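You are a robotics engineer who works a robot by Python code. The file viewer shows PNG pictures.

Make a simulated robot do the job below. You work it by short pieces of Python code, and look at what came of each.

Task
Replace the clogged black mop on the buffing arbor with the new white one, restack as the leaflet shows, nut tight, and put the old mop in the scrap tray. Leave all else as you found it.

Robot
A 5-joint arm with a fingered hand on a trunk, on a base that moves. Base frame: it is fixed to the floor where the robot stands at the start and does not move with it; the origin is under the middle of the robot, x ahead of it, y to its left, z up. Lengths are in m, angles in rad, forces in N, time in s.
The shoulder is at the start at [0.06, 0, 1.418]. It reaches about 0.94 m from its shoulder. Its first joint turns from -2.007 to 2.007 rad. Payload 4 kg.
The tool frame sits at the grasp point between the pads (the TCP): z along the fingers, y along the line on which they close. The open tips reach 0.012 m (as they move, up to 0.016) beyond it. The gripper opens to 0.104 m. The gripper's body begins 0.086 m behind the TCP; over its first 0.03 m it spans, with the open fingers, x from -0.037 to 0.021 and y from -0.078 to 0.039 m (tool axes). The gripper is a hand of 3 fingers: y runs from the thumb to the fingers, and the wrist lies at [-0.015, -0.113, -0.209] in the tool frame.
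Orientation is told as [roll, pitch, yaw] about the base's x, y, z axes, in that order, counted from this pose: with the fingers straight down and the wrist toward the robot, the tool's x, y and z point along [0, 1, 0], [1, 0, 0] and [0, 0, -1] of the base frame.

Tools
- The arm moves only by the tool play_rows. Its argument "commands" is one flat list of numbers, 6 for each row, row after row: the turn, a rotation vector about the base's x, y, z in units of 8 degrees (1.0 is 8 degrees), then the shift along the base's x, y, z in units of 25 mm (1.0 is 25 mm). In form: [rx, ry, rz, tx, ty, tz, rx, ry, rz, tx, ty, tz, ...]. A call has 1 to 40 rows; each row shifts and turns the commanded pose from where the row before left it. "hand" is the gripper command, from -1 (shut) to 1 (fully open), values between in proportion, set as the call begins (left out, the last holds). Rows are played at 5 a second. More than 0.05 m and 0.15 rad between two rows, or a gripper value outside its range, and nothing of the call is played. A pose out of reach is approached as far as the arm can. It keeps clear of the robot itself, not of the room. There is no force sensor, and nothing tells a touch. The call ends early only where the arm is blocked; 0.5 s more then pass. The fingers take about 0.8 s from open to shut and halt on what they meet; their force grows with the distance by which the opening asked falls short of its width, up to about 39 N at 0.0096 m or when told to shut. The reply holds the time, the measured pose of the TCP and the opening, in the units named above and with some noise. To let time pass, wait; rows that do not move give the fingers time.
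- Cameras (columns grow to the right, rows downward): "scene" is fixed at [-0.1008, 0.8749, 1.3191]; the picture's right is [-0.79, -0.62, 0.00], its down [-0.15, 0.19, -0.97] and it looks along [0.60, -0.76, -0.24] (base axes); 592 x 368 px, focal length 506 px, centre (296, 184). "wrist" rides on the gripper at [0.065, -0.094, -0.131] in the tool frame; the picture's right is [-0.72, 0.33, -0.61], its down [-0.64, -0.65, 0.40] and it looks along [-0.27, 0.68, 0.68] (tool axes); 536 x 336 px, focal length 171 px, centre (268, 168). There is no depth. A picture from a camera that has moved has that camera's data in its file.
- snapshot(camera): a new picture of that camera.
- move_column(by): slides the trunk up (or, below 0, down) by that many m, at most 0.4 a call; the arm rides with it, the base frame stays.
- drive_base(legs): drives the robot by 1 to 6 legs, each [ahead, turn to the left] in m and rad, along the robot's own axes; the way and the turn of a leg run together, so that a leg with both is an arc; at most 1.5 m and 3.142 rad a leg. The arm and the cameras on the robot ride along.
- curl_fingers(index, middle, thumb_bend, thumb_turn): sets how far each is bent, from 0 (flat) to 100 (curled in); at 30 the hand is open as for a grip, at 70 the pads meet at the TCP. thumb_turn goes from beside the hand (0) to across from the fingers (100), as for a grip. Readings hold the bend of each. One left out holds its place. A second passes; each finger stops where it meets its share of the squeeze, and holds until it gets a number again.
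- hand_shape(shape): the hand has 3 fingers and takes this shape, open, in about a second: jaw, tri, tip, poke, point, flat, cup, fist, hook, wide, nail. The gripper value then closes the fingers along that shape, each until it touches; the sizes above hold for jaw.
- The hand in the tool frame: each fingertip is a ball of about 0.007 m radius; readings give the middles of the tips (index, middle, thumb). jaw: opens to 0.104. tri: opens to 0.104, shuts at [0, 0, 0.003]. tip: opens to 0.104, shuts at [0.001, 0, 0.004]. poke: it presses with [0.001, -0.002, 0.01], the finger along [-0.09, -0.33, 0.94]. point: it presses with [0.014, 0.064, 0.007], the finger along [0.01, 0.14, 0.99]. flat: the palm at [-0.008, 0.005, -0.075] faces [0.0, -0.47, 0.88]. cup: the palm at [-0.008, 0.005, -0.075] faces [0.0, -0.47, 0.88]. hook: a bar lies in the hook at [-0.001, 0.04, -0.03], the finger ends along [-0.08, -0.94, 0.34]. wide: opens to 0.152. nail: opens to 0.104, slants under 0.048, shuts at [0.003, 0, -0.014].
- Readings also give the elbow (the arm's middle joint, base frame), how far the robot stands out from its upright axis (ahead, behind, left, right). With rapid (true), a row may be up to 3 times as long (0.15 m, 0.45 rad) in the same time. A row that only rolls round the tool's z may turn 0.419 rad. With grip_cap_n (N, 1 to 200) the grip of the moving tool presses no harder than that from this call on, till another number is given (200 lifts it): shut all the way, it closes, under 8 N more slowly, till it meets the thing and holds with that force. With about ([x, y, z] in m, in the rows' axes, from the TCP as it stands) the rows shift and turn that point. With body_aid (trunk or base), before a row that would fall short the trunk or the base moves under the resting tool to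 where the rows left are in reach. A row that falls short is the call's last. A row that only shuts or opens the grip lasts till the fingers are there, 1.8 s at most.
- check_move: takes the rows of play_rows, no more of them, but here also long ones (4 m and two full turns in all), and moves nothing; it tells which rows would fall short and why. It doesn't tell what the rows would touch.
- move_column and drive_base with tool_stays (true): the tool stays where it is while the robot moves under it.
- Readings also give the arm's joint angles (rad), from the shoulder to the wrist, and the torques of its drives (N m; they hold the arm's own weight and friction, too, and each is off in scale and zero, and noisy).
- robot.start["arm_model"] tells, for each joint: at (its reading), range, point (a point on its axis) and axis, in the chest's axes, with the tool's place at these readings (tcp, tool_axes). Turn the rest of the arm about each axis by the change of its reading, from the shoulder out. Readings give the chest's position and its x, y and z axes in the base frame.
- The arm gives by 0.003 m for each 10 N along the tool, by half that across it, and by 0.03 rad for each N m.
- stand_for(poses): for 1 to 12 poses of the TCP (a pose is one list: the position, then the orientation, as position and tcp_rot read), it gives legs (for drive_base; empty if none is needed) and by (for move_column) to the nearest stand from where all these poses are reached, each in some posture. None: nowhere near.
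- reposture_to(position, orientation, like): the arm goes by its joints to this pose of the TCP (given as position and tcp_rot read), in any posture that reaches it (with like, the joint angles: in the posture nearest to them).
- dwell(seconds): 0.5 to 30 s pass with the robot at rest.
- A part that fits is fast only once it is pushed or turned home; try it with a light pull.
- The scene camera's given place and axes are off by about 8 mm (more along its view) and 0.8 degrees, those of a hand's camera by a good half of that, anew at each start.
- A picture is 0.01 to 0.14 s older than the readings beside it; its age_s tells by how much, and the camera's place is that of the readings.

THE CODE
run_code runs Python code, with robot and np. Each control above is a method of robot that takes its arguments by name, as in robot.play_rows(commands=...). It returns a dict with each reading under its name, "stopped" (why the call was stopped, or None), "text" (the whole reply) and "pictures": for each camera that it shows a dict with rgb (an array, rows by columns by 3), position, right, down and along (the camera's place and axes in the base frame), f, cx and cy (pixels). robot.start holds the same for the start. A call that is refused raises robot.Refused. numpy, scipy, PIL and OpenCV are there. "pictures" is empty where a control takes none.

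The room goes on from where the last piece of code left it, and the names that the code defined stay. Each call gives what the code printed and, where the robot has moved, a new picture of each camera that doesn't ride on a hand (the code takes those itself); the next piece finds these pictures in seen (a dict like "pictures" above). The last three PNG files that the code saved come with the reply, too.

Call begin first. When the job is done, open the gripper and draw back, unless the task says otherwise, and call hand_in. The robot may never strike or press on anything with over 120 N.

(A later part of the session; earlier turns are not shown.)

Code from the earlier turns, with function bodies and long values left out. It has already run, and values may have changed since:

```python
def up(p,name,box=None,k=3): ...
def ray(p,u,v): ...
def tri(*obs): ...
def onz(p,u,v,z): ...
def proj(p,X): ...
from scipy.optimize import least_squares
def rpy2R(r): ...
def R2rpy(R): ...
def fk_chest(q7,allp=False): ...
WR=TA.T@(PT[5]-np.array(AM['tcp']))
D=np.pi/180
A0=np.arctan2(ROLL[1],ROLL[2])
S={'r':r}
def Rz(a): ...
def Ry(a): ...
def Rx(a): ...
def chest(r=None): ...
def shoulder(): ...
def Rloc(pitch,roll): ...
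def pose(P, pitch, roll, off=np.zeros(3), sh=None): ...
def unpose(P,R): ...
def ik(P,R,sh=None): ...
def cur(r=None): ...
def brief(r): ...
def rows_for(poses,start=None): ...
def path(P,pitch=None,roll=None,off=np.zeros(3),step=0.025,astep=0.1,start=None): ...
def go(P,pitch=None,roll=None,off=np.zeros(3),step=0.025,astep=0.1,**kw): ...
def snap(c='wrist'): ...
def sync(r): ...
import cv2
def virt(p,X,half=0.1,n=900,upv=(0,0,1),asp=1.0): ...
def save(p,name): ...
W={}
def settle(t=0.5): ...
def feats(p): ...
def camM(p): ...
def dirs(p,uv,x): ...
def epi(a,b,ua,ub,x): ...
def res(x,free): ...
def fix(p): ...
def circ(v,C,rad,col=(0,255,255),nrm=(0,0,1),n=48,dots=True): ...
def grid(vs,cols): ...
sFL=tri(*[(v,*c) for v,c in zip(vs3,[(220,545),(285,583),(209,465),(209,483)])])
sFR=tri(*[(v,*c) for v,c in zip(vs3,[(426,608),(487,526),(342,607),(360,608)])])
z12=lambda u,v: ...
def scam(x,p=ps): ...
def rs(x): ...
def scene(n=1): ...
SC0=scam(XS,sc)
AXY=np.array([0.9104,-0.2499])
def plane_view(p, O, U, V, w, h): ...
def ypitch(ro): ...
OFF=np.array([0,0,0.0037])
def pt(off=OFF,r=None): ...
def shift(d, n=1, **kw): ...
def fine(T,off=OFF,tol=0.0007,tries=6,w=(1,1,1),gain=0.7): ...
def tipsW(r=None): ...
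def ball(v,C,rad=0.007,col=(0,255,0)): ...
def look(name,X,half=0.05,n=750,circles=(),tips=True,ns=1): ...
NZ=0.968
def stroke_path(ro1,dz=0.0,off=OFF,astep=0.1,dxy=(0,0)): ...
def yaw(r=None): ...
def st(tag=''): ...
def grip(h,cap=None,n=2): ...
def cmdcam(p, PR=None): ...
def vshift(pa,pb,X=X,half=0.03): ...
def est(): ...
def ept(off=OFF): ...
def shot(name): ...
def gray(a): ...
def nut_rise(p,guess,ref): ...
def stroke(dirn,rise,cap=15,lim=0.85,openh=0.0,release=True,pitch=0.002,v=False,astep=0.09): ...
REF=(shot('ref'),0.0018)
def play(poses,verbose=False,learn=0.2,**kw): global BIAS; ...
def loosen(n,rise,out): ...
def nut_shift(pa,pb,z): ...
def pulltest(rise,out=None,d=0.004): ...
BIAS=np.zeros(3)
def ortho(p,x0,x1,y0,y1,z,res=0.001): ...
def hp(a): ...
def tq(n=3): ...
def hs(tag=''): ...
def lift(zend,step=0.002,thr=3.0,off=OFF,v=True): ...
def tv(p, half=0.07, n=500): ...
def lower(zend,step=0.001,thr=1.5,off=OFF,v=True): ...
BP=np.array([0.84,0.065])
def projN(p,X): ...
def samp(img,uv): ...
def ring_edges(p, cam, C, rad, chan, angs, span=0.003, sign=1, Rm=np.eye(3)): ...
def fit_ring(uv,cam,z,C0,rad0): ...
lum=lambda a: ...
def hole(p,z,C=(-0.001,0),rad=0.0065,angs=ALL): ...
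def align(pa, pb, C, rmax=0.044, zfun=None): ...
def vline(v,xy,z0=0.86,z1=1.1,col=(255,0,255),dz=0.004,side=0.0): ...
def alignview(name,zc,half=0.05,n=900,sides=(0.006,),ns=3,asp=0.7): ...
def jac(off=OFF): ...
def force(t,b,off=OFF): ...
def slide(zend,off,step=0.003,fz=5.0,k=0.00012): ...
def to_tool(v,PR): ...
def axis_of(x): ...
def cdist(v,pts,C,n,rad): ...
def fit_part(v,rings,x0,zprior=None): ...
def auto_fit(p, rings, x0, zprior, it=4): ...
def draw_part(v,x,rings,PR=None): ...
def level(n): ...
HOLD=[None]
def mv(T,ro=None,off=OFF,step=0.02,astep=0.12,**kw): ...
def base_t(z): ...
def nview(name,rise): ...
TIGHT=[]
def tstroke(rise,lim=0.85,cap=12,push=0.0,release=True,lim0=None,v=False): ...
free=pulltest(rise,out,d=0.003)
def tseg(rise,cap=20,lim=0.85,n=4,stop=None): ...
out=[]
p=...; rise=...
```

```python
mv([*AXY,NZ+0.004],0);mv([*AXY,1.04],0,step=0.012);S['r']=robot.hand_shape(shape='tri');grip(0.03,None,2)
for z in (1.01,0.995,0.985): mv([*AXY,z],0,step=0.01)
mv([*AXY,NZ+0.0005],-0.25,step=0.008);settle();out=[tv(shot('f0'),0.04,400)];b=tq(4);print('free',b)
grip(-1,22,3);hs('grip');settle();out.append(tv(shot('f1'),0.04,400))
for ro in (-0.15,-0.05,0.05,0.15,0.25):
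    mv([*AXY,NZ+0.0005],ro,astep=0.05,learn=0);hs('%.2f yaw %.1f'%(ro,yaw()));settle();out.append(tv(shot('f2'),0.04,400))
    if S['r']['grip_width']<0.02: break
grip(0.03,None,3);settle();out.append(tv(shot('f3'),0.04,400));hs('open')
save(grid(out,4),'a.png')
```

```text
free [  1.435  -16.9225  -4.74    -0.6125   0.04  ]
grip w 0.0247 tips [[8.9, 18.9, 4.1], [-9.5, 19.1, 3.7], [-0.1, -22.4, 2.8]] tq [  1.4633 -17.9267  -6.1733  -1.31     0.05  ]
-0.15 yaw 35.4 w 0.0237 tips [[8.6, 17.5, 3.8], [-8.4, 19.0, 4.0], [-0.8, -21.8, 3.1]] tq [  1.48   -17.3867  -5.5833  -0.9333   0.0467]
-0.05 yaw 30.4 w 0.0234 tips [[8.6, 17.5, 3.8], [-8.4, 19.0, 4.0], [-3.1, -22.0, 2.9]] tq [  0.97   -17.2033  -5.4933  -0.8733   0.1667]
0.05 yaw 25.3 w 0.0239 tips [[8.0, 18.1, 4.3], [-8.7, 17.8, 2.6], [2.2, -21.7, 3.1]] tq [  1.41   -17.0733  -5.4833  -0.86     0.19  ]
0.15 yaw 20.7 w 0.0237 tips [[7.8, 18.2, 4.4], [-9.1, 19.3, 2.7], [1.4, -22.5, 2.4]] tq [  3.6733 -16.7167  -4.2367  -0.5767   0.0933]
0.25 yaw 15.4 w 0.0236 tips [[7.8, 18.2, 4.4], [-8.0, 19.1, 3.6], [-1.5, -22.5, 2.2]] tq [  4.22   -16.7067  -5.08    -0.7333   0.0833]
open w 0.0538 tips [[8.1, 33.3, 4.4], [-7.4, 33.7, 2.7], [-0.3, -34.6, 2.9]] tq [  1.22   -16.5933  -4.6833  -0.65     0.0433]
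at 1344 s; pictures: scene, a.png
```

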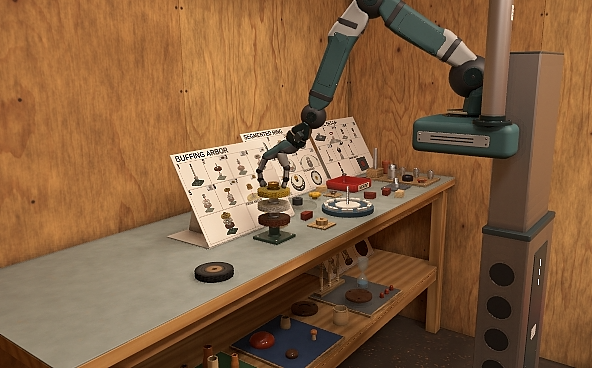

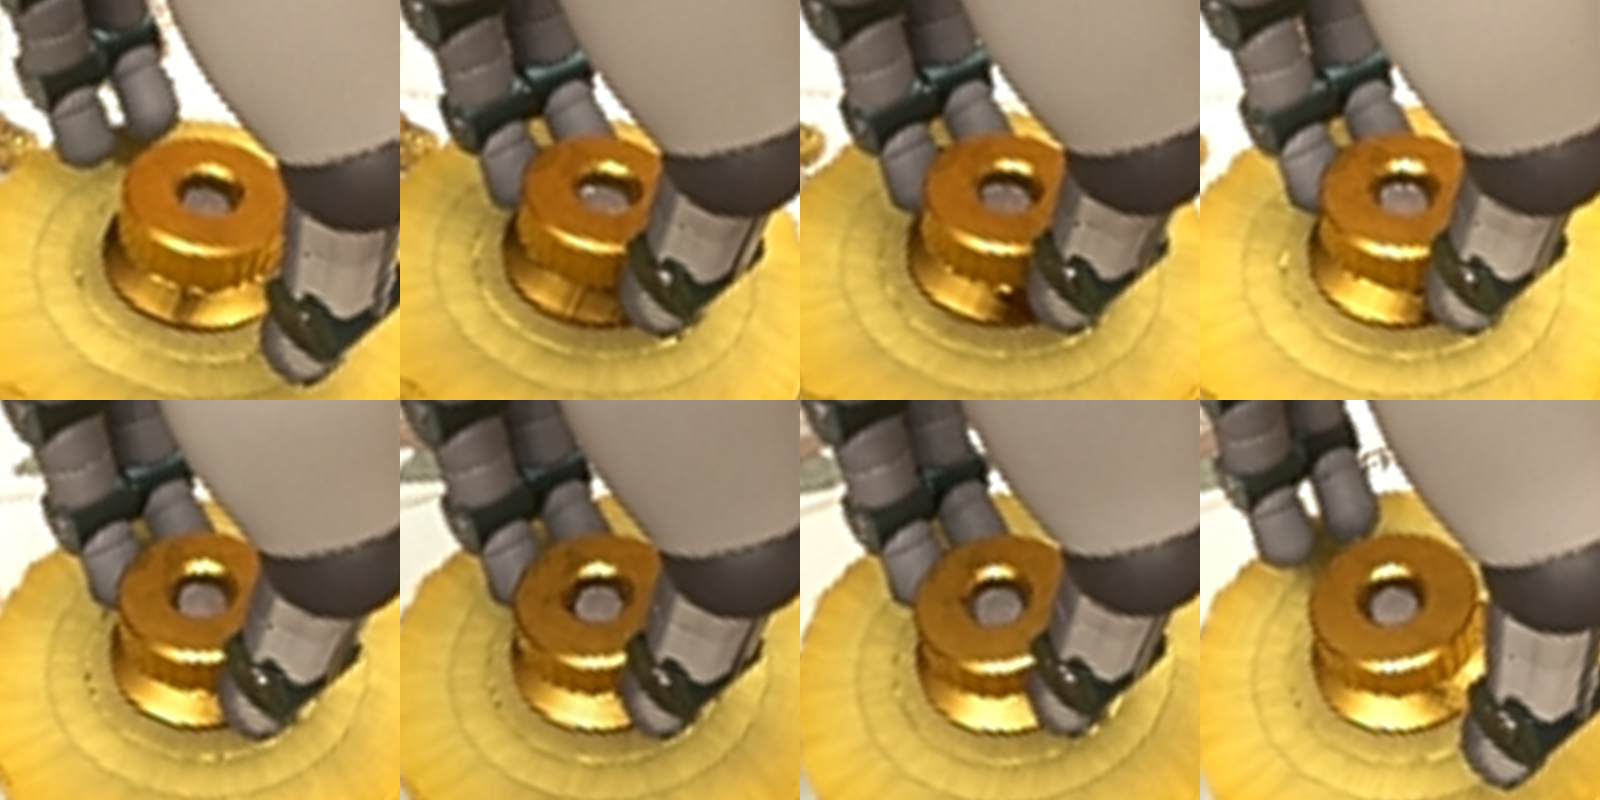

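```python
mv([*AXY,NZ+0.003],0);mv([*AXY,1.03],0,step=0.012)
NC=np.array([*AXY,0.968]);best=[]
for x_ in np.arange(0.90,1.0,0.01):
  for y_ in np.arange(-0.42,-0.31,0.01):
    for z_ in (0.95,0.97,0.99):
      for ro in (-0.6,-0.3,0):
        PR=pose([x_,y_,z_],ypitch(ro),ro,OFF);c=cmdcam(W['f0'],PR);u=proj(c,NC);d=NC-c['position'];dist=np.linalg.norm(d)
        if 70<u[0]<250 and 60<u[1]<280:
            seg=[PR[0]+PR[1]@(WR*t) for t in np.linspace(0,1,8)]+[c['position']];cl=min(np.hypot(*(s_[:2]-AXY)) if s_[2]<1.03 else np.linalg.norm(s_-[*AXY,0.96]) for s_ in seg)
            if cl>0.115: best.append((round(float(np.linalg.norm(proj(c,NC+np.cross(d,[0,0,1])/np.hypot(*d[:2])*0.001)-u)),2),x_.round(2),y_.round(2),z_,ro,round(dist,3),round(-d[2]/dist,2),round(cl,3),u.round()))
best.sort(key=lambda b:-b[0]);[print(b) for b in best[:10]]
```

```text
(2.58, np.float64(0.99), np.float64(-0.38), 0.95, 0, np.float64(0.153), np.float64(0.79), np.float64(0.15), array([ 74., 105.]))
(2.44, np.float64(0.98), np.float64(-0.39), 0.95, 0, np.float64(0.16), np.float64(0.75), np.float64(0.155), array([81., 90.]))
(2.43, np.float64(0.99), np.float64(-0.37), 0.95, 0, np.float64(0.149), np.float64(0.81), np.float64(0.141), array([ 90., 116.]))
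(2.33, np.float64(0.97), np.float64(-0.4), 0.95, 0, np.float64(0.168), np.float64(0.72), np.float64(0.161), array([86., 76.]))
(2.29, np.float64(0.98), np.float64(-0.38), 0.95, 0, np.float64(0.156), np.float64(0.77), np.float64(0.146), array([ 96., 101.]))
(2.29, np.float64(0.99), np.float64(-0.36), 0.95, 0, np.float64(0.145), np.float64(0.83), np.float64(0.132), array([104., 127.]))
(2.24, np.float64(0.96), np.float64(-0.41), 0.95, 0, np.float64(0.177), np.float64(0.68), np.float64(0.168), array([89., 63.]))
(2.23, np.float64(0.99), np.float64(-0.38), 0.97, 0, np.float64(0.169), np.float64(0.83), np.float64(0.15), array([ 79., 125.]))
(2.18, np.float64(0.97), np.float64(-0.39), 0.95, 0, np.float64(0.164), np.float64(0.74), np.float64(0.152), array([101.,  87.]))
(2.17, np.float64(0.99), np.float64(-0.35), 0.95, 0, np.float64(0.141), np.float64(0.85), np.float64(0.123), array([117., 138.]))
at 1346 s; pictures: scene
```

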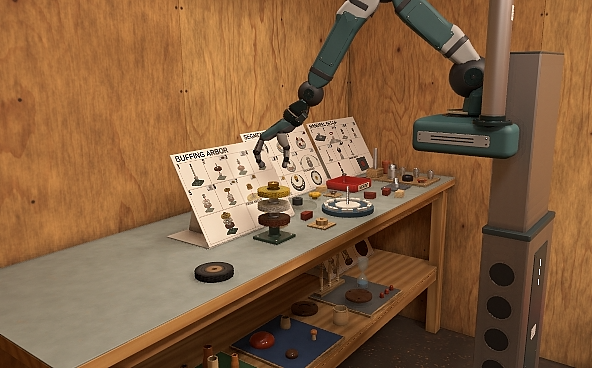

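```python
VP=[0.95,-0.40,0.95]
def knurl(name):
    mv([*AXY,1.03],0,step=0.015);mv([VP[0],VP[1],1.03],0,step=0.025);mv(VP,0,step=0.02);settle(0.8)
    p=shot(name);p['rgb']=np.mean([p['rgb'].astype(float)]+[snap()['rgb'].astype(float) for _ in range(2)],0).astype(np.uint8)
    mv([VP[0],VP[1],1.03],0,step=0.02);mv([*AXY,1.03],0,step=0.025)
    return virt(p,[*AXY,0.965],0.028,800)
def firm(cap,r0,r1,n):
    mv([*AXY,0.99],r0,step=0.012);mv([*AXY,NZ+0.0005],r0,step=0.008);b=tq(4);grip(-1,cap,3);y0=yaw()
    for ro in np.linspace(r0,r1,n+1)[1:]:
        mv([*AXY,NZ+0.0005],ro,astep=0.05,learn=0);t=tq(4)-b
        print('  yaw %.0f'%(y0-yaw()),'dtq',t.round(2),'j7 less side force %.2f'%(t[4]+0.06*t[0]),'w',S['r']['grip_width'])
        if S['r']['grip_width']<0.018 or abs(t[0])>7: break
    grip(0.03,None,3);mv([*AXY,0.99],step=0.008)
K=[knurl('K0')]
firm(32,-0.3,0.3,6)
K.append(knurl('K1'));save(grid(K,2),'a.png')
```

```text
yaw 5 dtq [ 0.05 -1.88 -2.18 -0.77  0.07] j7 less side force 0.07 w 0.0214
  yaw 9 dtq [-0.81 -1.68 -1.76 -0.55  0.22] j7 less side force 0.17 w 0.0216
  yaw 15 dtq [-1.65 -1.9  -1.83 -0.63  0.36] j7 less side force 0.27 w 0.0208
  yaw 19 dtq [ 0.5  -0.34 -0.92 -0.28  0.24] j7 less side force 0.27 w 0.0205
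  yaw 24 dtq [1.32 0.9  1.08 0.49 0.1 ] j7 less side force 0.18 w 0.0211
  yaw 29 dtq [1.3  1.16 0.78 0.4  0.24] j7 less side force 0.32 w 0.0211
at 1381 s; pictures: scene, a.png
```

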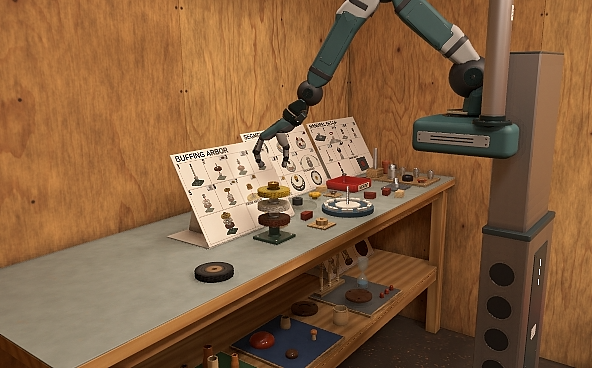

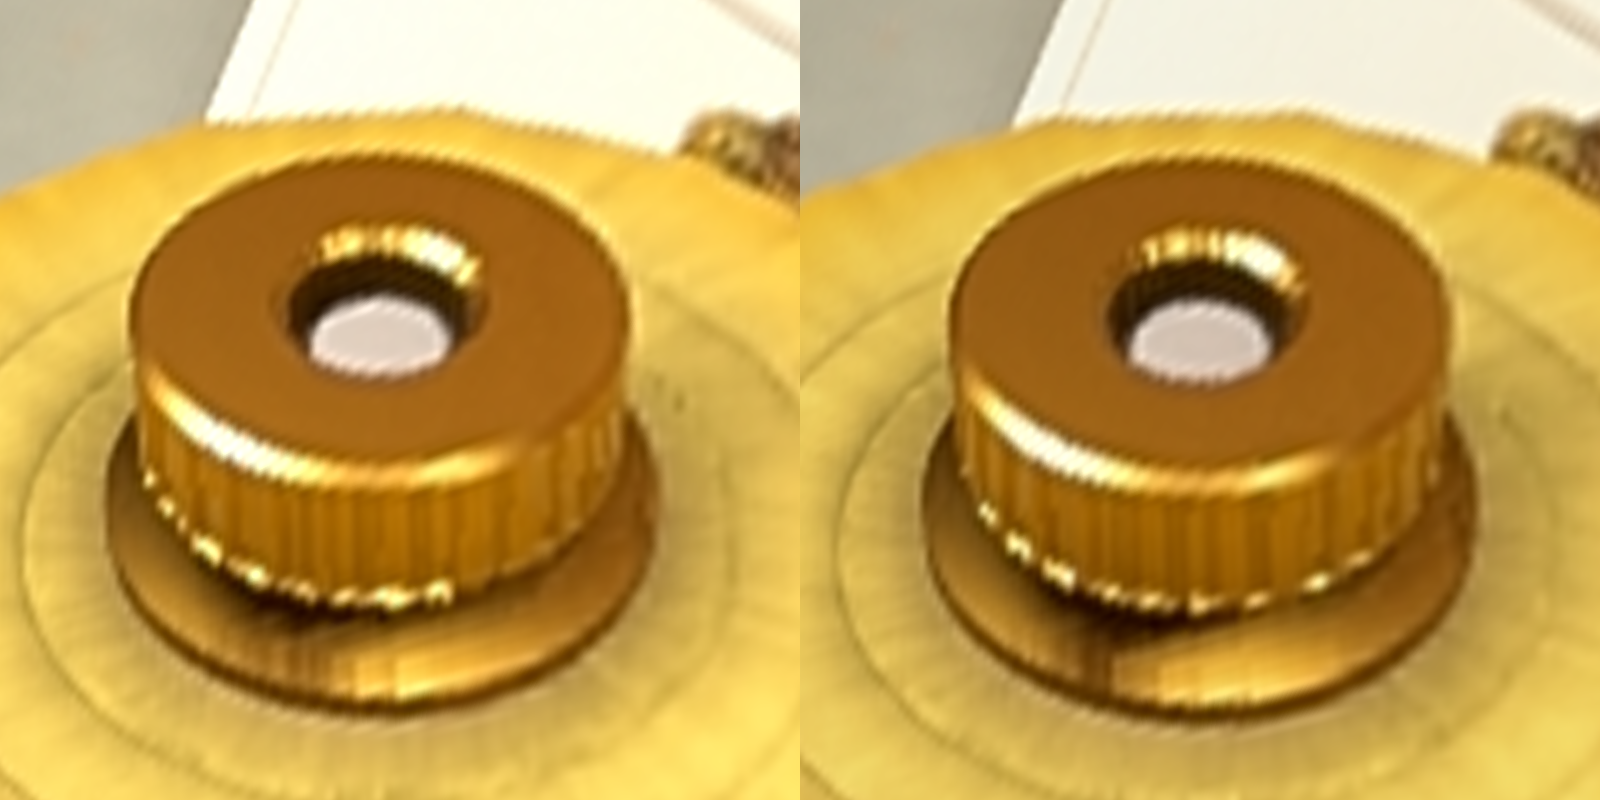

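```python
def center_of(p):
    C=np.array([*AXY,0.9742])
    for it in range(3):
        a0=np.arctan2(*(AXY-p['position'][:2])[::-1]);uv=ring_edges(p,p,C,0.017,lambda a:a[...,1],a0+np.linspace(-1.3,1.3,30),0.003)
        Xs=np.array([onz(p,u,v,0.9742) for u,v in uv]);s=least_squares(lambda x:np.hypot(Xs[:,0]-x[0],Xs[:,1]-x[1])-0.0168,C[:2],loss='soft_l1',f_scale=0.0002);C[:2]=s.x
    return C[:2],a0
def unwrap(p,kind,a0=None):
    c,a=center_of(p);a0=a if a0 is None else a0;g=lum(p['rgb'].astype(float))
    if kind=='knurl':
        an=a0+np.pi+np.arange(-65,65,0.25)*D;A_,Zz=np.meshgrid(an,np.linspace(0.9715,0.9645,30));X=np.stack([c[0]+0.0166*np.cos(A_),c[1]+0.0166*np.sin(A_),Zz],-1)
    else:
        an=a0+np.pi+np.arange(-110,110,0.25)*D;A_,Rr=np.meshgrid(an,np.linspace(0.03,0.047,60));X=np.stack([c[0]+Rr*np.cos(A_),c[1]+Rr*np.sin(A_),0*Rr+0.954],-1)
    return samp(g,projN(p,X.reshape(-1,3))).reshape(X.shape[:2]),a0
from scipy.ndimage import gaussian_filter1d as gf
def rot_between(pa,pb,kind):
    A,a0=unwrap(pa,kind);B,_=unwrap(pb,kind,a0);a=A.mean(0);b=B.mean(0);a=gf(a,1.5)-gf(a,14);b=gf(b,1.5)-gf(b,14);n=len(a);m=140
    cs=[np.corrcoef(a[m:n-m],b[m+s:n-m+s])[0,1] for s in range(-m,m)];cs=np.array(cs)
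    pk=[i for i in range(1,len(cs)-1) if cs[i]>cs[i-1] and cs[i]>cs[i+1]];pk.sort(key=lambda i:-cs[i])
    return [((i-m)*0.25,round(float(cs[i]),2)) for i in pk[:4]],A,B
ims=[]
for kind in ('knurl','mop'):
    r_,A,B=rot_between(W['K0'],W['K1'],kind);print(kind,r_)
    for M in (A,B):
        M=M-cv2.GaussianBlur(M,(0,0),12);ims.append(cv2.resize(np.clip(128+M*(4 if kind=='knurl' else 10),0,255).astype(np.uint8),(1600,200)))
save(np.vstack(ims),'a.png')
```

```text
knurl [(-14.25, 0.76), (33.75, 0.65), (-3.75, 0.41), (13.5, 0.36)]
mop [(-3.75, 0.92), (12.5, 0.28), (-16.5, 0.26), (30.0, 0.14)]
at 1381 s; pictures: a.png
```

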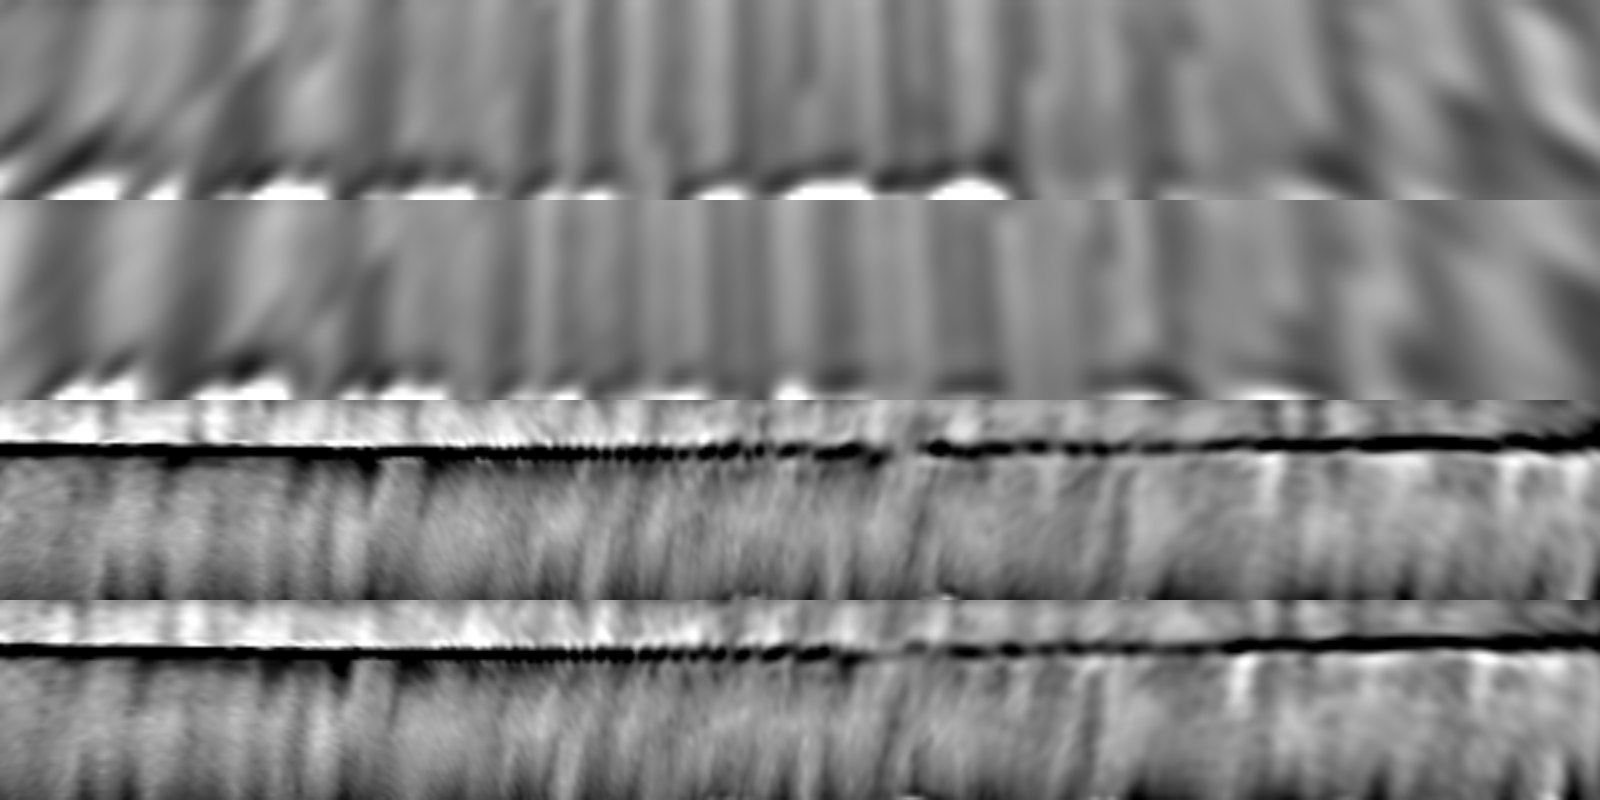

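```python
for k in (2,3):
    firm(39,-0.35,0.35,7)
    K.append(knurl(f'K{k}'))
    for kind in ('knurl','mop'): print(k,kind,rot_between(W[f'K{k-1}'],W[f'K{k}'],kind)[0])
save(grid(K[1:],3),'a.png')
ims=[]
for k in range(4):
    M=unwrap(W[f'K{k}'],'knurl',center_of(W['K0'])[1])[0];M=M-cv2.GaussianBlur(M,(0,0),12);ims.append(cv2.resize(np.clip(128+M*4,0,255).astype(np.uint8),(1600,200)))
save(np.vstack(ims),'b.png')
```

```text
yaw 4 dtq [ 1.78  2.95  4.5   1.97 -0.13] j7 less side force -0.03 w 0.0042
2 knurl [(25.5, 0.62), (14.75, 0.31), (5.5, 0.26), (-19.25, 0.24)]
2 mop [(0.5, 0.94), (-16.0, 0.25), (34.5, 0.21), (-12.0, 0.17)]
  yaw 4 dtq [-0.36  1.14  1.41  0.52  0.07] j7 less side force 0.05 w 0.0202
  yaw 10 dtq [-1.69  1.11  0.03  0.12  0.17] j7 less side force 0.07 w 0.0186
  yaw 15 dtq [-5.48  0.86  0.35  0.3   0.45] j7 less side force 0.13 w 0.0198
  yaw 19 dtq [-3.54  0.66  0.68  0.35  0.3 ] j7 less side force 0.09 w 0.0197
  yaw 24 dtq [-4.9   0.01 -0.44 -0.21  0.45] j7 less side force 0.16 w 0.0173
3 knurl [(-6.0, 0.81), (-17.75, 0.48), (5.75, 0.47), (27.0, 0.33)]
3 mop [(-1.5, 0.91), (-17.5, 0.25), (32.25, 0.23), (12.0, 0.22)]
at 1428 s; pictures: scene, b.png
```

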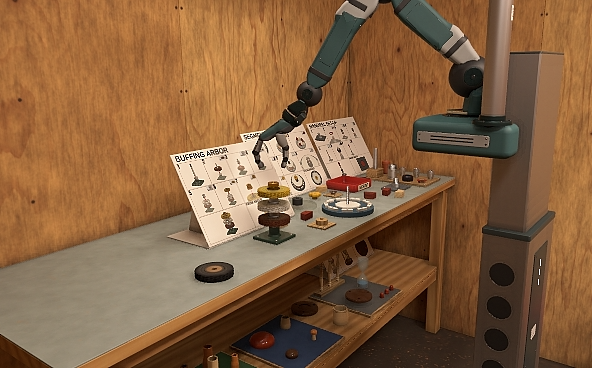

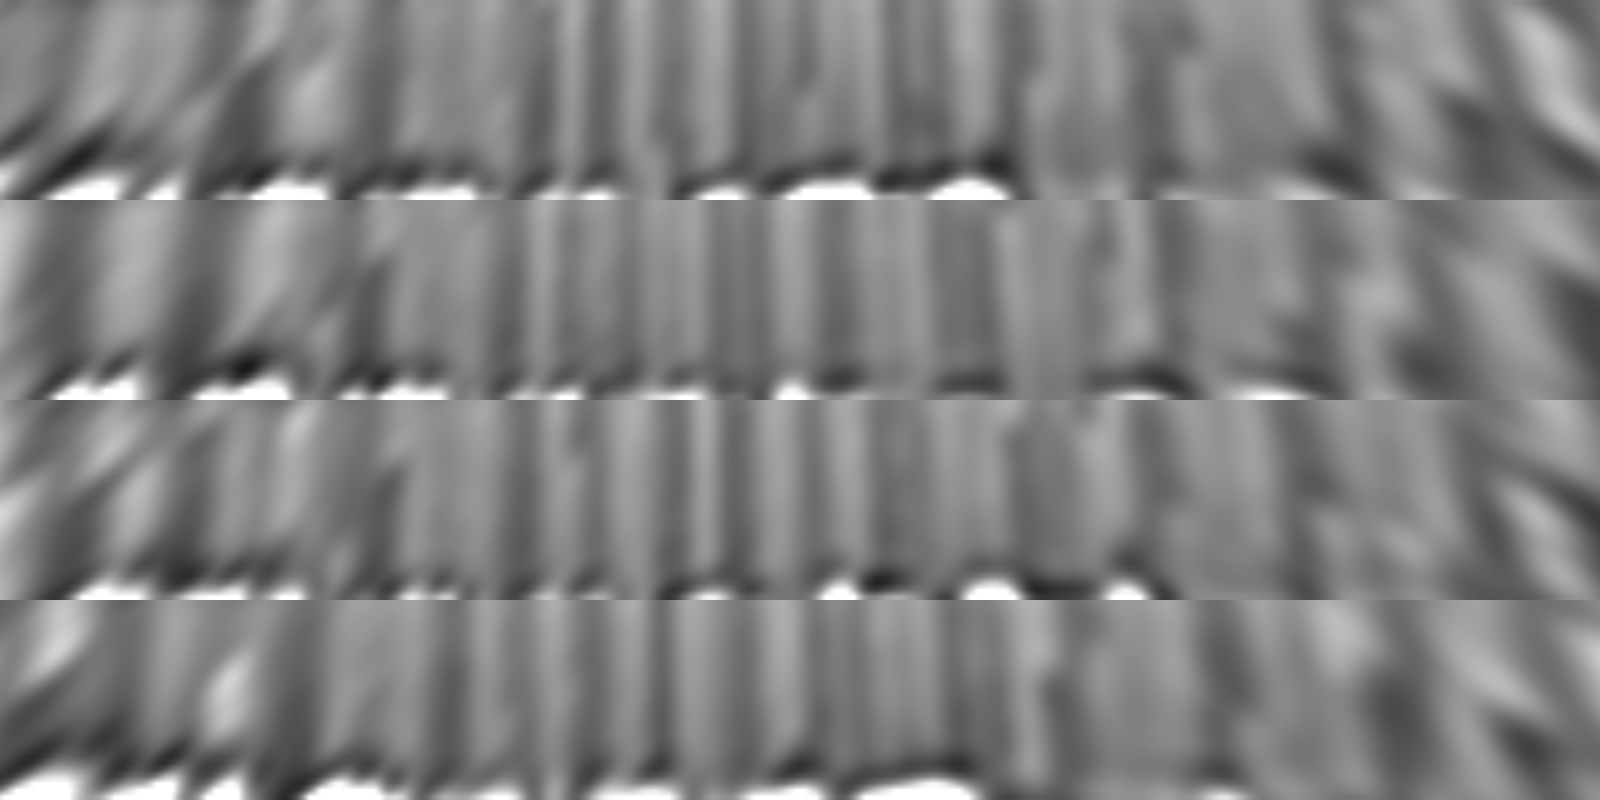

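```python
def firm(cap,r0,r1,n,z=NZ-0.0007):
    mv([*AXY,0.99],r0,step=0.012);mv([*AXY,z],r0,step=0.008);b=tq(4);grip(-1,cap,3);y0=yaw();print('  grip w',S['r']['grip_width'],(tq(3)-b).round(2))
    for ro in np.linspace(r0,r1,n+1)[1:]:
        mv([*AXY,z],ro,astep=0.05,learn=0);t=tq(3)-b;ft=np.array(S['r']['fingertips'])*1000
        print('  yaw %.0f'%(y0-yaw()),'dtq',t.round(2),'net %.2f'%(t[4]+0.06*t[0]),'w',S['r']['grip_width'],'x',ft[:,0].round(1))
        if S['r']['grip_width']<0.019 or abs(t[0])>7: break
    grip(0.03,None,3);mv([*AXY,0.99],step=0.008)
for k in (4,5):
    firm(22,-0.45,0.45,8)
    K.append(knurl(f'K{k}'))
    for kind in ('knurl','mop'): print(k,kind,rot_between(W[f'K{k-1}'],W[f'K{k}'],kind)[0])
    print('  vs K1',rot_between(W['K1'],W[f'K{k}'],'knurl')[0])
def strips(ks):
    ims=[]
    for k in ks:
        M=unwrap(W[f'K{k}'],'knurl',center_of(W['K0'])[1])[0];M=M-cv2.GaussianBlur(M,(0,0),12);ims.append(cv2.resize(np.clip(128+M*4,0,255).astype(np.uint8),(1600,150)))
    return np.vstack(ims)
save(strips(range(6)),'b.png')
```

```text
grip w 0.0229 [-1.04  1.78  1.35  0.51  0.1 ]
  yaw 5 dtq [-0.48  1.29  1.12  0.63  0.1 ] net 0.07 w 0.0196 x [10.1 -8.5  0.1]
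  yaw 11 dtq [-2.05  1.32  1.36  0.69  0.26] net 0.13 w 0.02 x [10.1 -7.7  0.5]
  yaw 16 dtq [-2.33  1.49  1.08  0.58  0.35] net 0.21 w 0.0196 x [10.2 -8.6  0.9]
  yaw 22 dtq [-1.33  1.36  1.38  0.63  0.26] net 0.18 w 0.0197 x [10.2 -8.6  1.7]
  yaw 27 dtq [0.4  1.37 1.28 0.69 0.23] net 0.25 w 0.0196 x [10.2 -8.6  1.7]
  yaw 32 dtq [1.36 2.09 1.45 0.78 0.23] net 0.32 w 0.0196 x [10.2 -8.6  0.8]
  yaw 38 dtq [1.08 3.04 1.97 0.99 0.2 ] net 0.26 w 0.0196 x [10.2 -8.4 -0.7]
  yaw 43 dtq [1.45 4.14 2.34 1.27 0.19] net 0.27 w 0.0188 x [10.2 -8.4  3.1]
4 knurl [(-22.5, 0.72), (-11.25, 0.38), (25.0, 0.37), (5.0, 0.33)]
4 mop [(-4.5, 0.87), (29.5, 0.28), (-21.0, 0.15), (11.5, 0.15)]
  vs K1 [(-3.5, 0.96), (24.25, 0.58), (14.75, 0.37), (5.75, 0.35)]
  grip w 0.0211 [-0.39  2.11  0.57  0.36  0.04]
  yaw 5 dtq [-0.53  1.94  0.76  0.43  0.1 ] net 0.07 w 0.0177 x [ 9.6 -8.4 -1.6]
5 knurl [(-1.0, 0.8), (26.25, 0.52), (8.5, 0.46), (18.0, 0.4)]
5 mop [(-1.25, 0.82), (32.75, 0.21), (-13.5, 0.21), (-30.0, 0.18)]
  vs K1 [(-4.5, 0.77), (23.0, 0.69), (32.5, 0.65), (4.75, 0.52)]
at 1476 s; pictures: scene, b.png
```

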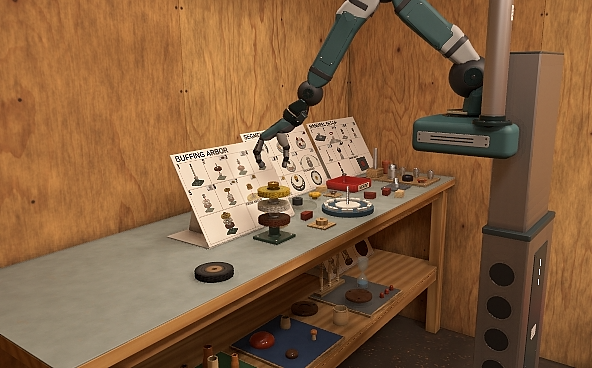

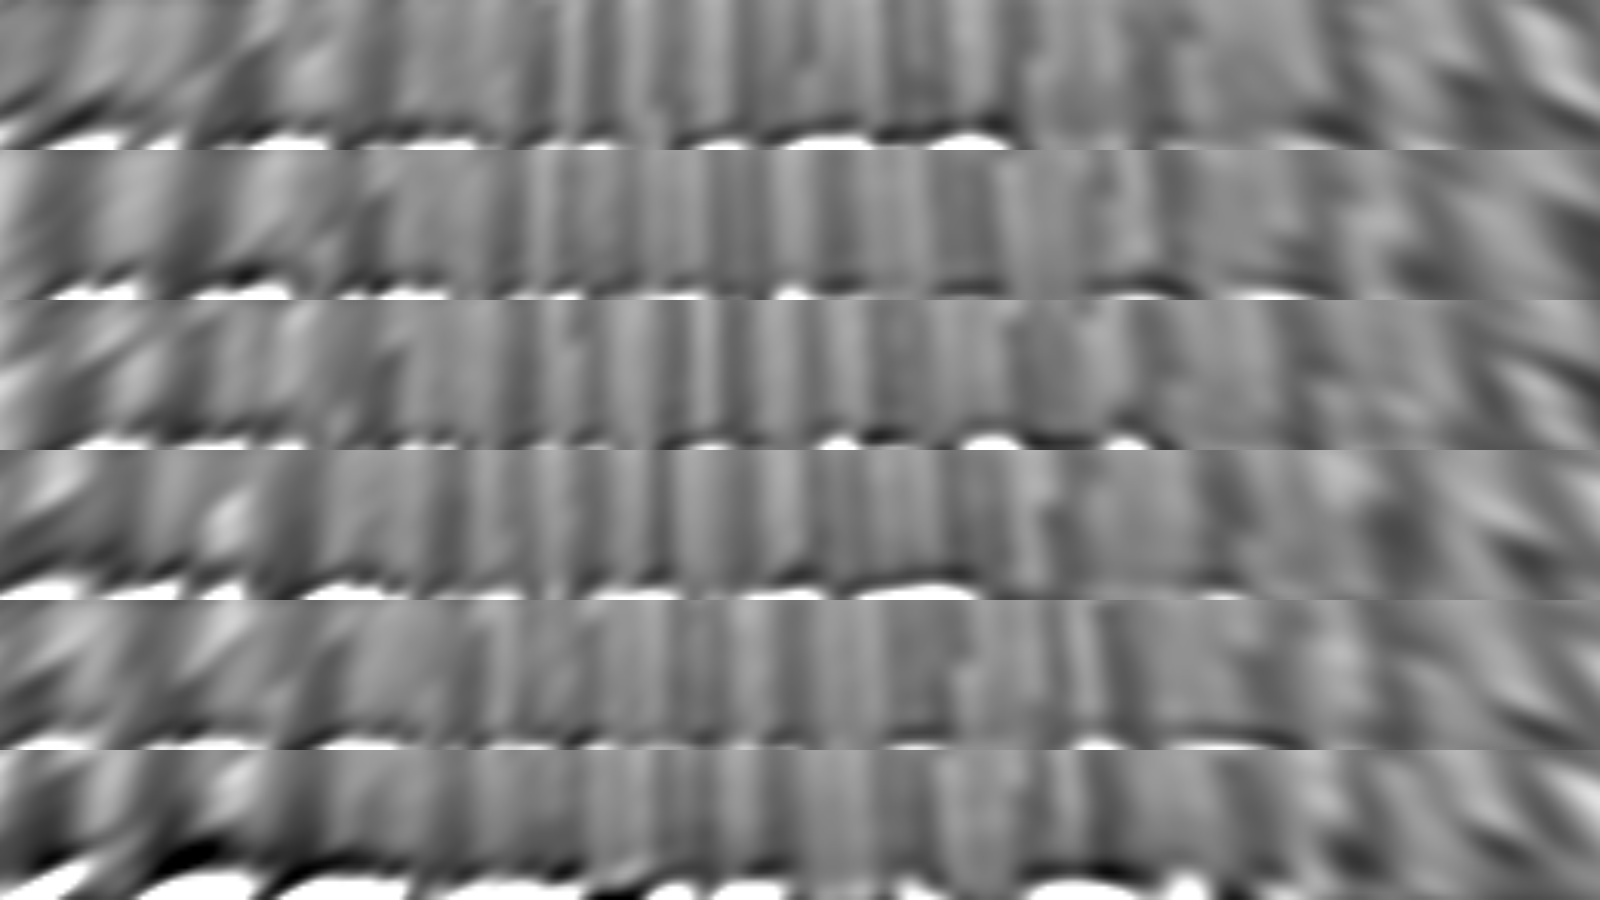

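```python
def firm(cap,r0,r1,n,z=NZ+0.0007):
    mv([*AXY,0.99],r0,step=0.012);mv([*AXY,z],r0,step=0.008);b=tq(4);grip(-1,cap,3);y0=yaw();print('  grip w',S['r']['grip_width'],(tq(3)-b).round(2))
    for ro in np.linspace(r0,r1,n+1)[1:]:
        mv([*AXY,z],ro,astep=0.05,learn=0);t=tq(3)-b;ft=np.array(S['r']['fingertips'])*1000
        print('  yaw %.0f'%(y0-yaw()),'dtq',t.round(2),'net %.2f'%(t[4]+0.06*t[0]),'w',S['r']['grip_width'],'x',ft[:,0].round(1))
        if S['r']['grip_width']<0.016 or abs(t[0])>7: break
    grip(0.03,None,3);mv([*AXY,0.99],step=0.008)
for k in (6,7):
    firm(21,-0.4,0.45,8)
    K.append(knurl(f'K{k}'))
    for kind in ('knurl','mop'): print(k,kind,rot_between(W[f'K{k-1}'],W[f'K{k}'],kind)[0])
    print('  vs K4',rot_between(W['K4'],W[f'K{k}'],'knurl')[0])
save(strips([1,4,5,6,7]),'b.png')
```

```text
grip w 0.0199 [-1.18  1.6   1.21  0.45  0.06]
  yaw 5 dtq [-1.38  0.57  0.54  0.39  0.13] net 0.05 w 0.0184 x [  8.7 -10.1  -1.7]
  yaw 10 dtq [-2.17  0.92  1.3   0.71  0.28] net 0.15 w 0.0176 x [ 8.6 -9.3 -2.1]
  yaw 15 dtq [ 5.02  0.56  0.81  0.39 -0.3 ] net 0.00 w 0.0184 x [ 8.1 -9.3  7.9]
  yaw 21 dtq [ 6.64  1.77  0.87  0.65 -0.46] net -0.06 w 0.0183 x [ 9.  -8.1  6. ]
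  yaw 26 dtq [ 6.67  1.95  1.33  0.61 -0.35] net 0.05 w 0.0184 x [ 9.  -7.3  4.7]
  yaw 31 dtq [ 8.62  2.46  1.72  0.82 -0.39] net 0.13 w 0.0185 x [ 9.  -7.3  3.1]
6 knurl [(-1.75, 0.82), (17.25, 0.61), (25.5, 0.5), (7.75, 0.48)]
6 mop [(-1.0, 0.9), (33.0, 0.28), (-29.25, 0.19), (-17.5, 0.15)]
  vs K4 [(-2.75, 0.85), (24.75, 0.49), (16.5, 0.46), (6.75, 0.3)]
  grip w 0.0179 [-0.39  2.72  1.51  0.75  0.01]
  yaw 5 dtq [-1.18  1.67  0.9   0.59  0.12] net 0.05 w 0.0166 x [ 10.  -10.2  -1.3]
  yaw 10 dtq [-1.7   1.86  0.98  0.58  0.27] net 0.17 w 0.0174 x [ 9.6 -8.8 -3.4]
  yaw 15 dtq [ 1.87 -0.22 -0.29  0.14  0.09] net 0.20 w 0.018 x [  9.6 -10.1   5.9]
  yaw 21 dtq [ 5.11  0.7   0.46  0.32 -0.26] net 0.05 w 0.0175 x [  9.9 -10.    3.2]
  yaw 26 dtq [ 7.    0.23  0.32  0.28 -0.33] net 0.09 w 0.016 x [  9.1 -10.    0. ]
7 knurl [(-2.0, 0.91), (17.75, 0.43), (-11.0, 0.37), (-20.25, 0.31)]
7 mop [(-1.75, 0.93), (32.5, 0.23), (14.75, 0.15), (-18.5, 0.12)]
  vs K4 [(-4.75, 0.92), (33.0, 0.46), (22.5, 0.44), (14.5, 0.37)]
at 1528 s; pictures: scene, b.png
```

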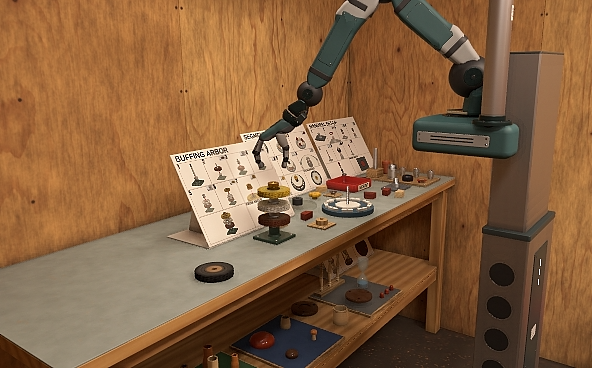

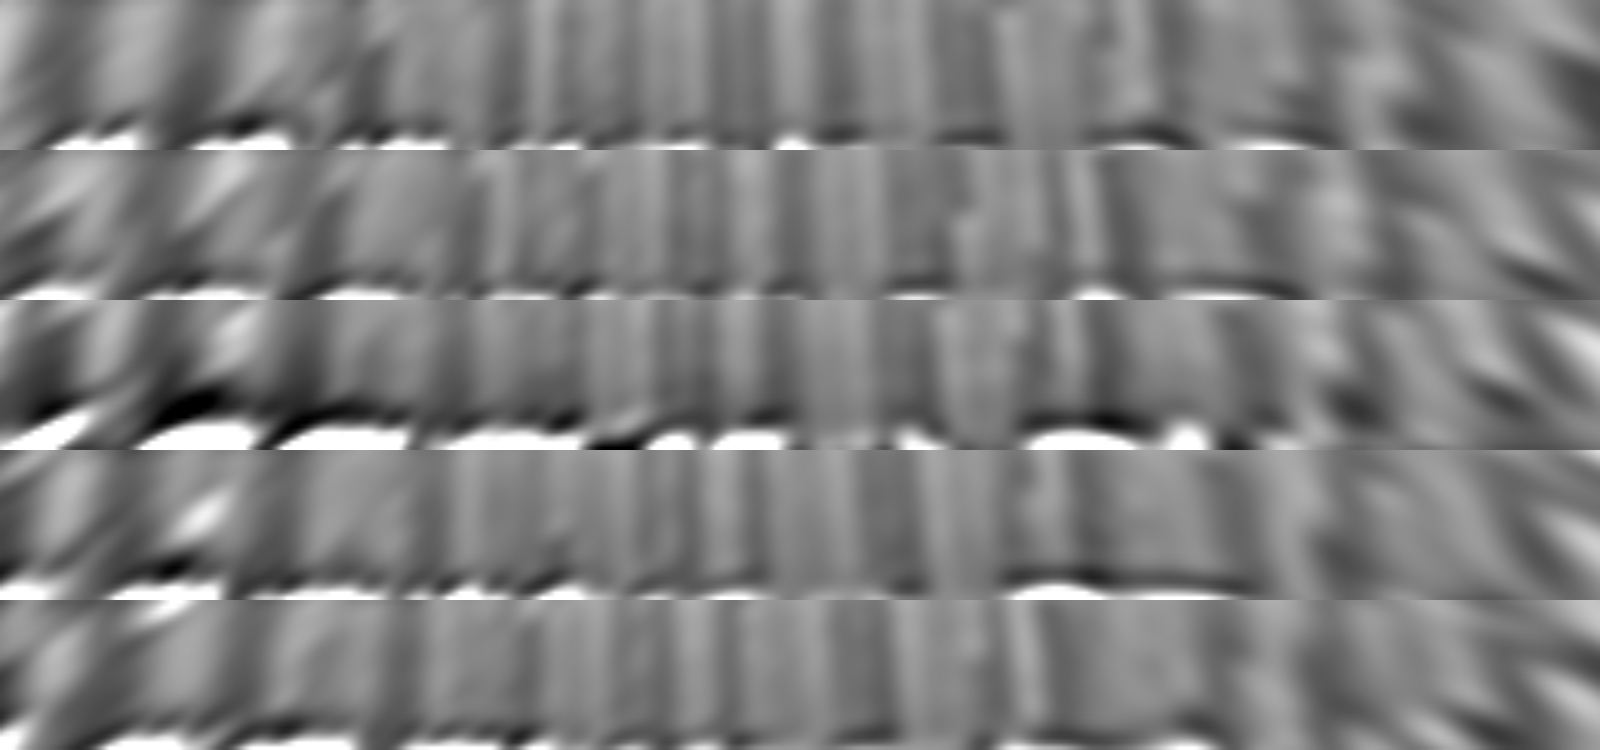

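```python
for k in range(8): print(k,(center_of(W[f'K{k}'])[0]-AXY)*1000)
print(BIAS*1000,S['r']['chest position'],S['r']['chest axes'])
HOLD[0]=None
play(path(np.array([0.92,-0.36,1.05])-BIAS,A0+0.15,-0.2));play(path(np.array([0.93,-0.42,1.05])-BIAS,A0+0.3,-0.4));settle(0.8);p=shot('e7');s=scene(3)
a=[virt(W['c7'],[0.91,-0.249,0.88],0.11,700),virt(p,[0.91,-0.249,0.88],0.11,700),virt(SC0,[*AXY,0.89],0.1,700),virt(s,[*AXY,0.89],0.1,700)]
for v in a:
    for X_ in (sFL[0],sFR[0]): circ(v,X_,0.005,n=12)
    circ(v,[*AXY,0.9742],0.017,n=20)
save(grid(a,2),'a.png')
save(grid([virt(W['c7'],[*AXY,0.965],0.028,800),virt(p,[*AXY,0.965],0.028,800)],2),'b.png')
print(rot_between(W['c7'],p,'knurl')[0])
```

```text
0 [-1.5501  0.1939]
1 [-0.7312 -0.9056]
2 [-1.3166 -0.0643]
3 [-0.7315 -1.5814]
4 [-0.9902 -0.0266]
5 [-1.3507 -1.3068]
6 [-0.2899 -1.3709]
7 [-0.0452 -0.2871]
[-1.4798  0.9695 -0.2003] [0.3657, -0.5215, 1.2889] [[0.9999, 0.0117, 0.0], [-0.0117, 0.9999, -0.0002], [0.0, 0.0002, 1.0]]
[(-9.25, 0.67), (2.25, 0.41), (11.0, 0.41), (21.25, 0.39)]
at 1531 s; pictures: scene, a.png, b.png
```

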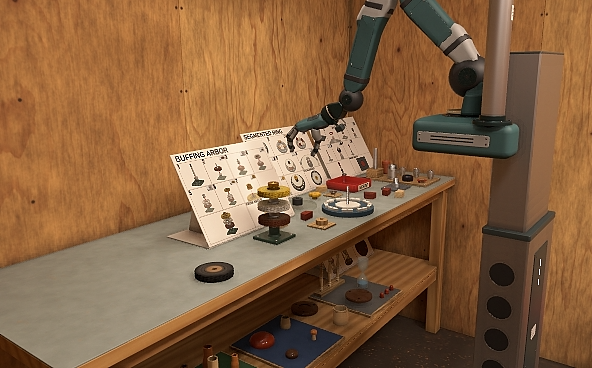

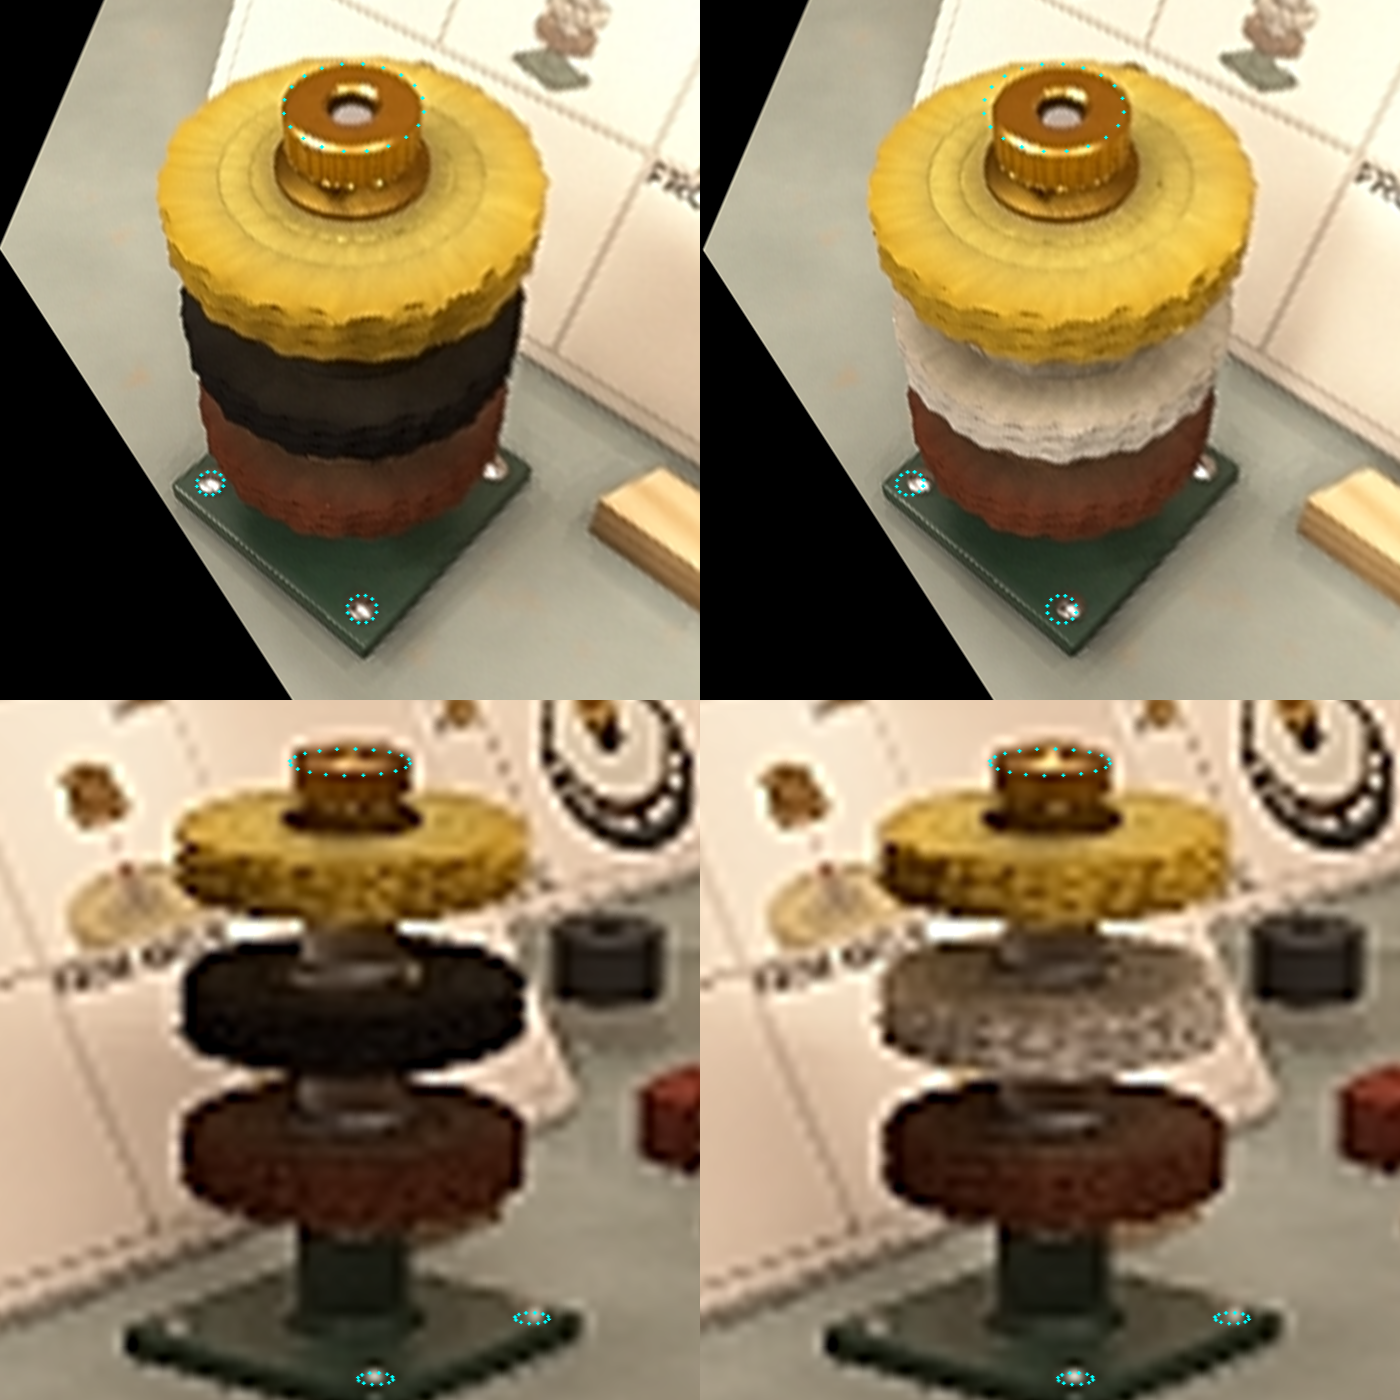

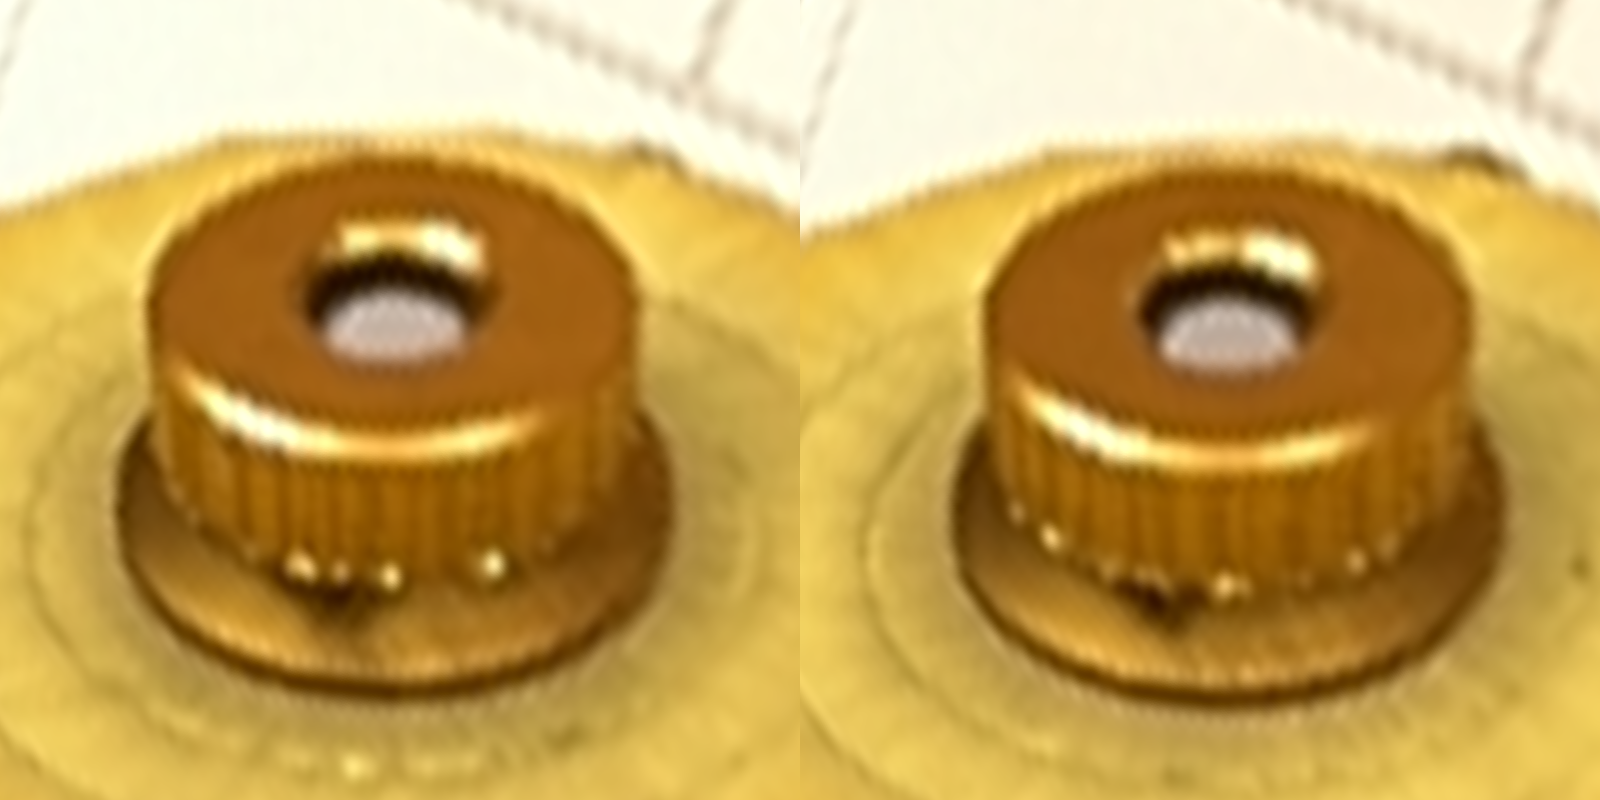

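```python
mv([0.88,-0.48,1.13],0,step=0.02);settle()
c0=np.array(S['r']['chest position']);r=robot.drive_base(legs=[[0.045,0]]);print(r['stopped'],r['chest position'],r['chest axes'],r['position'])
r=robot.move_column(by=-0.08);S['r']=r;settle();print(r['stopped'],S['r']['chest position'],S['r']['position'])
P_,R_=cur();S['cmd']=pose(P_,*unpose(P_,R_));BIAS=np.zeros(3)
for P in ([1.087,-0.968,0.82],[1.087,-0.968,0.95],[*BP,0.81],[0.9,-0.3,1.05]): print(ik(*pose(P,A0,0,OFF)))
mv([0.93,-0.6,1.04],0,learn=0.4);mv([0.98,-0.8,1.03],0,learn=0.4);mv([1.0,-0.95,1.02],0,learn=0.3);settle();shot('T0')
mv([1.0,-1.02,1.02],0);settle();shot('T1');print(BIAS*1000)
save(grid([cv2.resize(W[n]['rgb'],None,fx=2.5,fy=2.5,interpolation=cv2.INTER_CUBIC) for n in('T0','T1')],1),'a.png')
```

```text
None [0.4121, -0.5215, 1.2879] [[0.9999, 0.0132, -0.0015], [-0.0132, 0.9999, -0.0001], [0.0015, 0.0001, 1.0]] [0.9279, -0.4774, 1.1343]
None [0.4114, -0.5215, 1.2076] [0.9268, -0.4781, 1.0554]
[ 0.6601  1.4361  0.      0.7788  0.      0.2809 -0.    ]
[ 0.6601  1.1435  0.      0.9701  0.      0.3822 -0.    ]
[-0.9754  1.2424  0.      1.2449  0.      0.0085  0.    ]
[-0.4326  0.2695  0.      2.2304  0.     -0.004  -0.    ]
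[-0.06 -1.23 -1.42]
at 1546 s; pictures: scene, a.png
```

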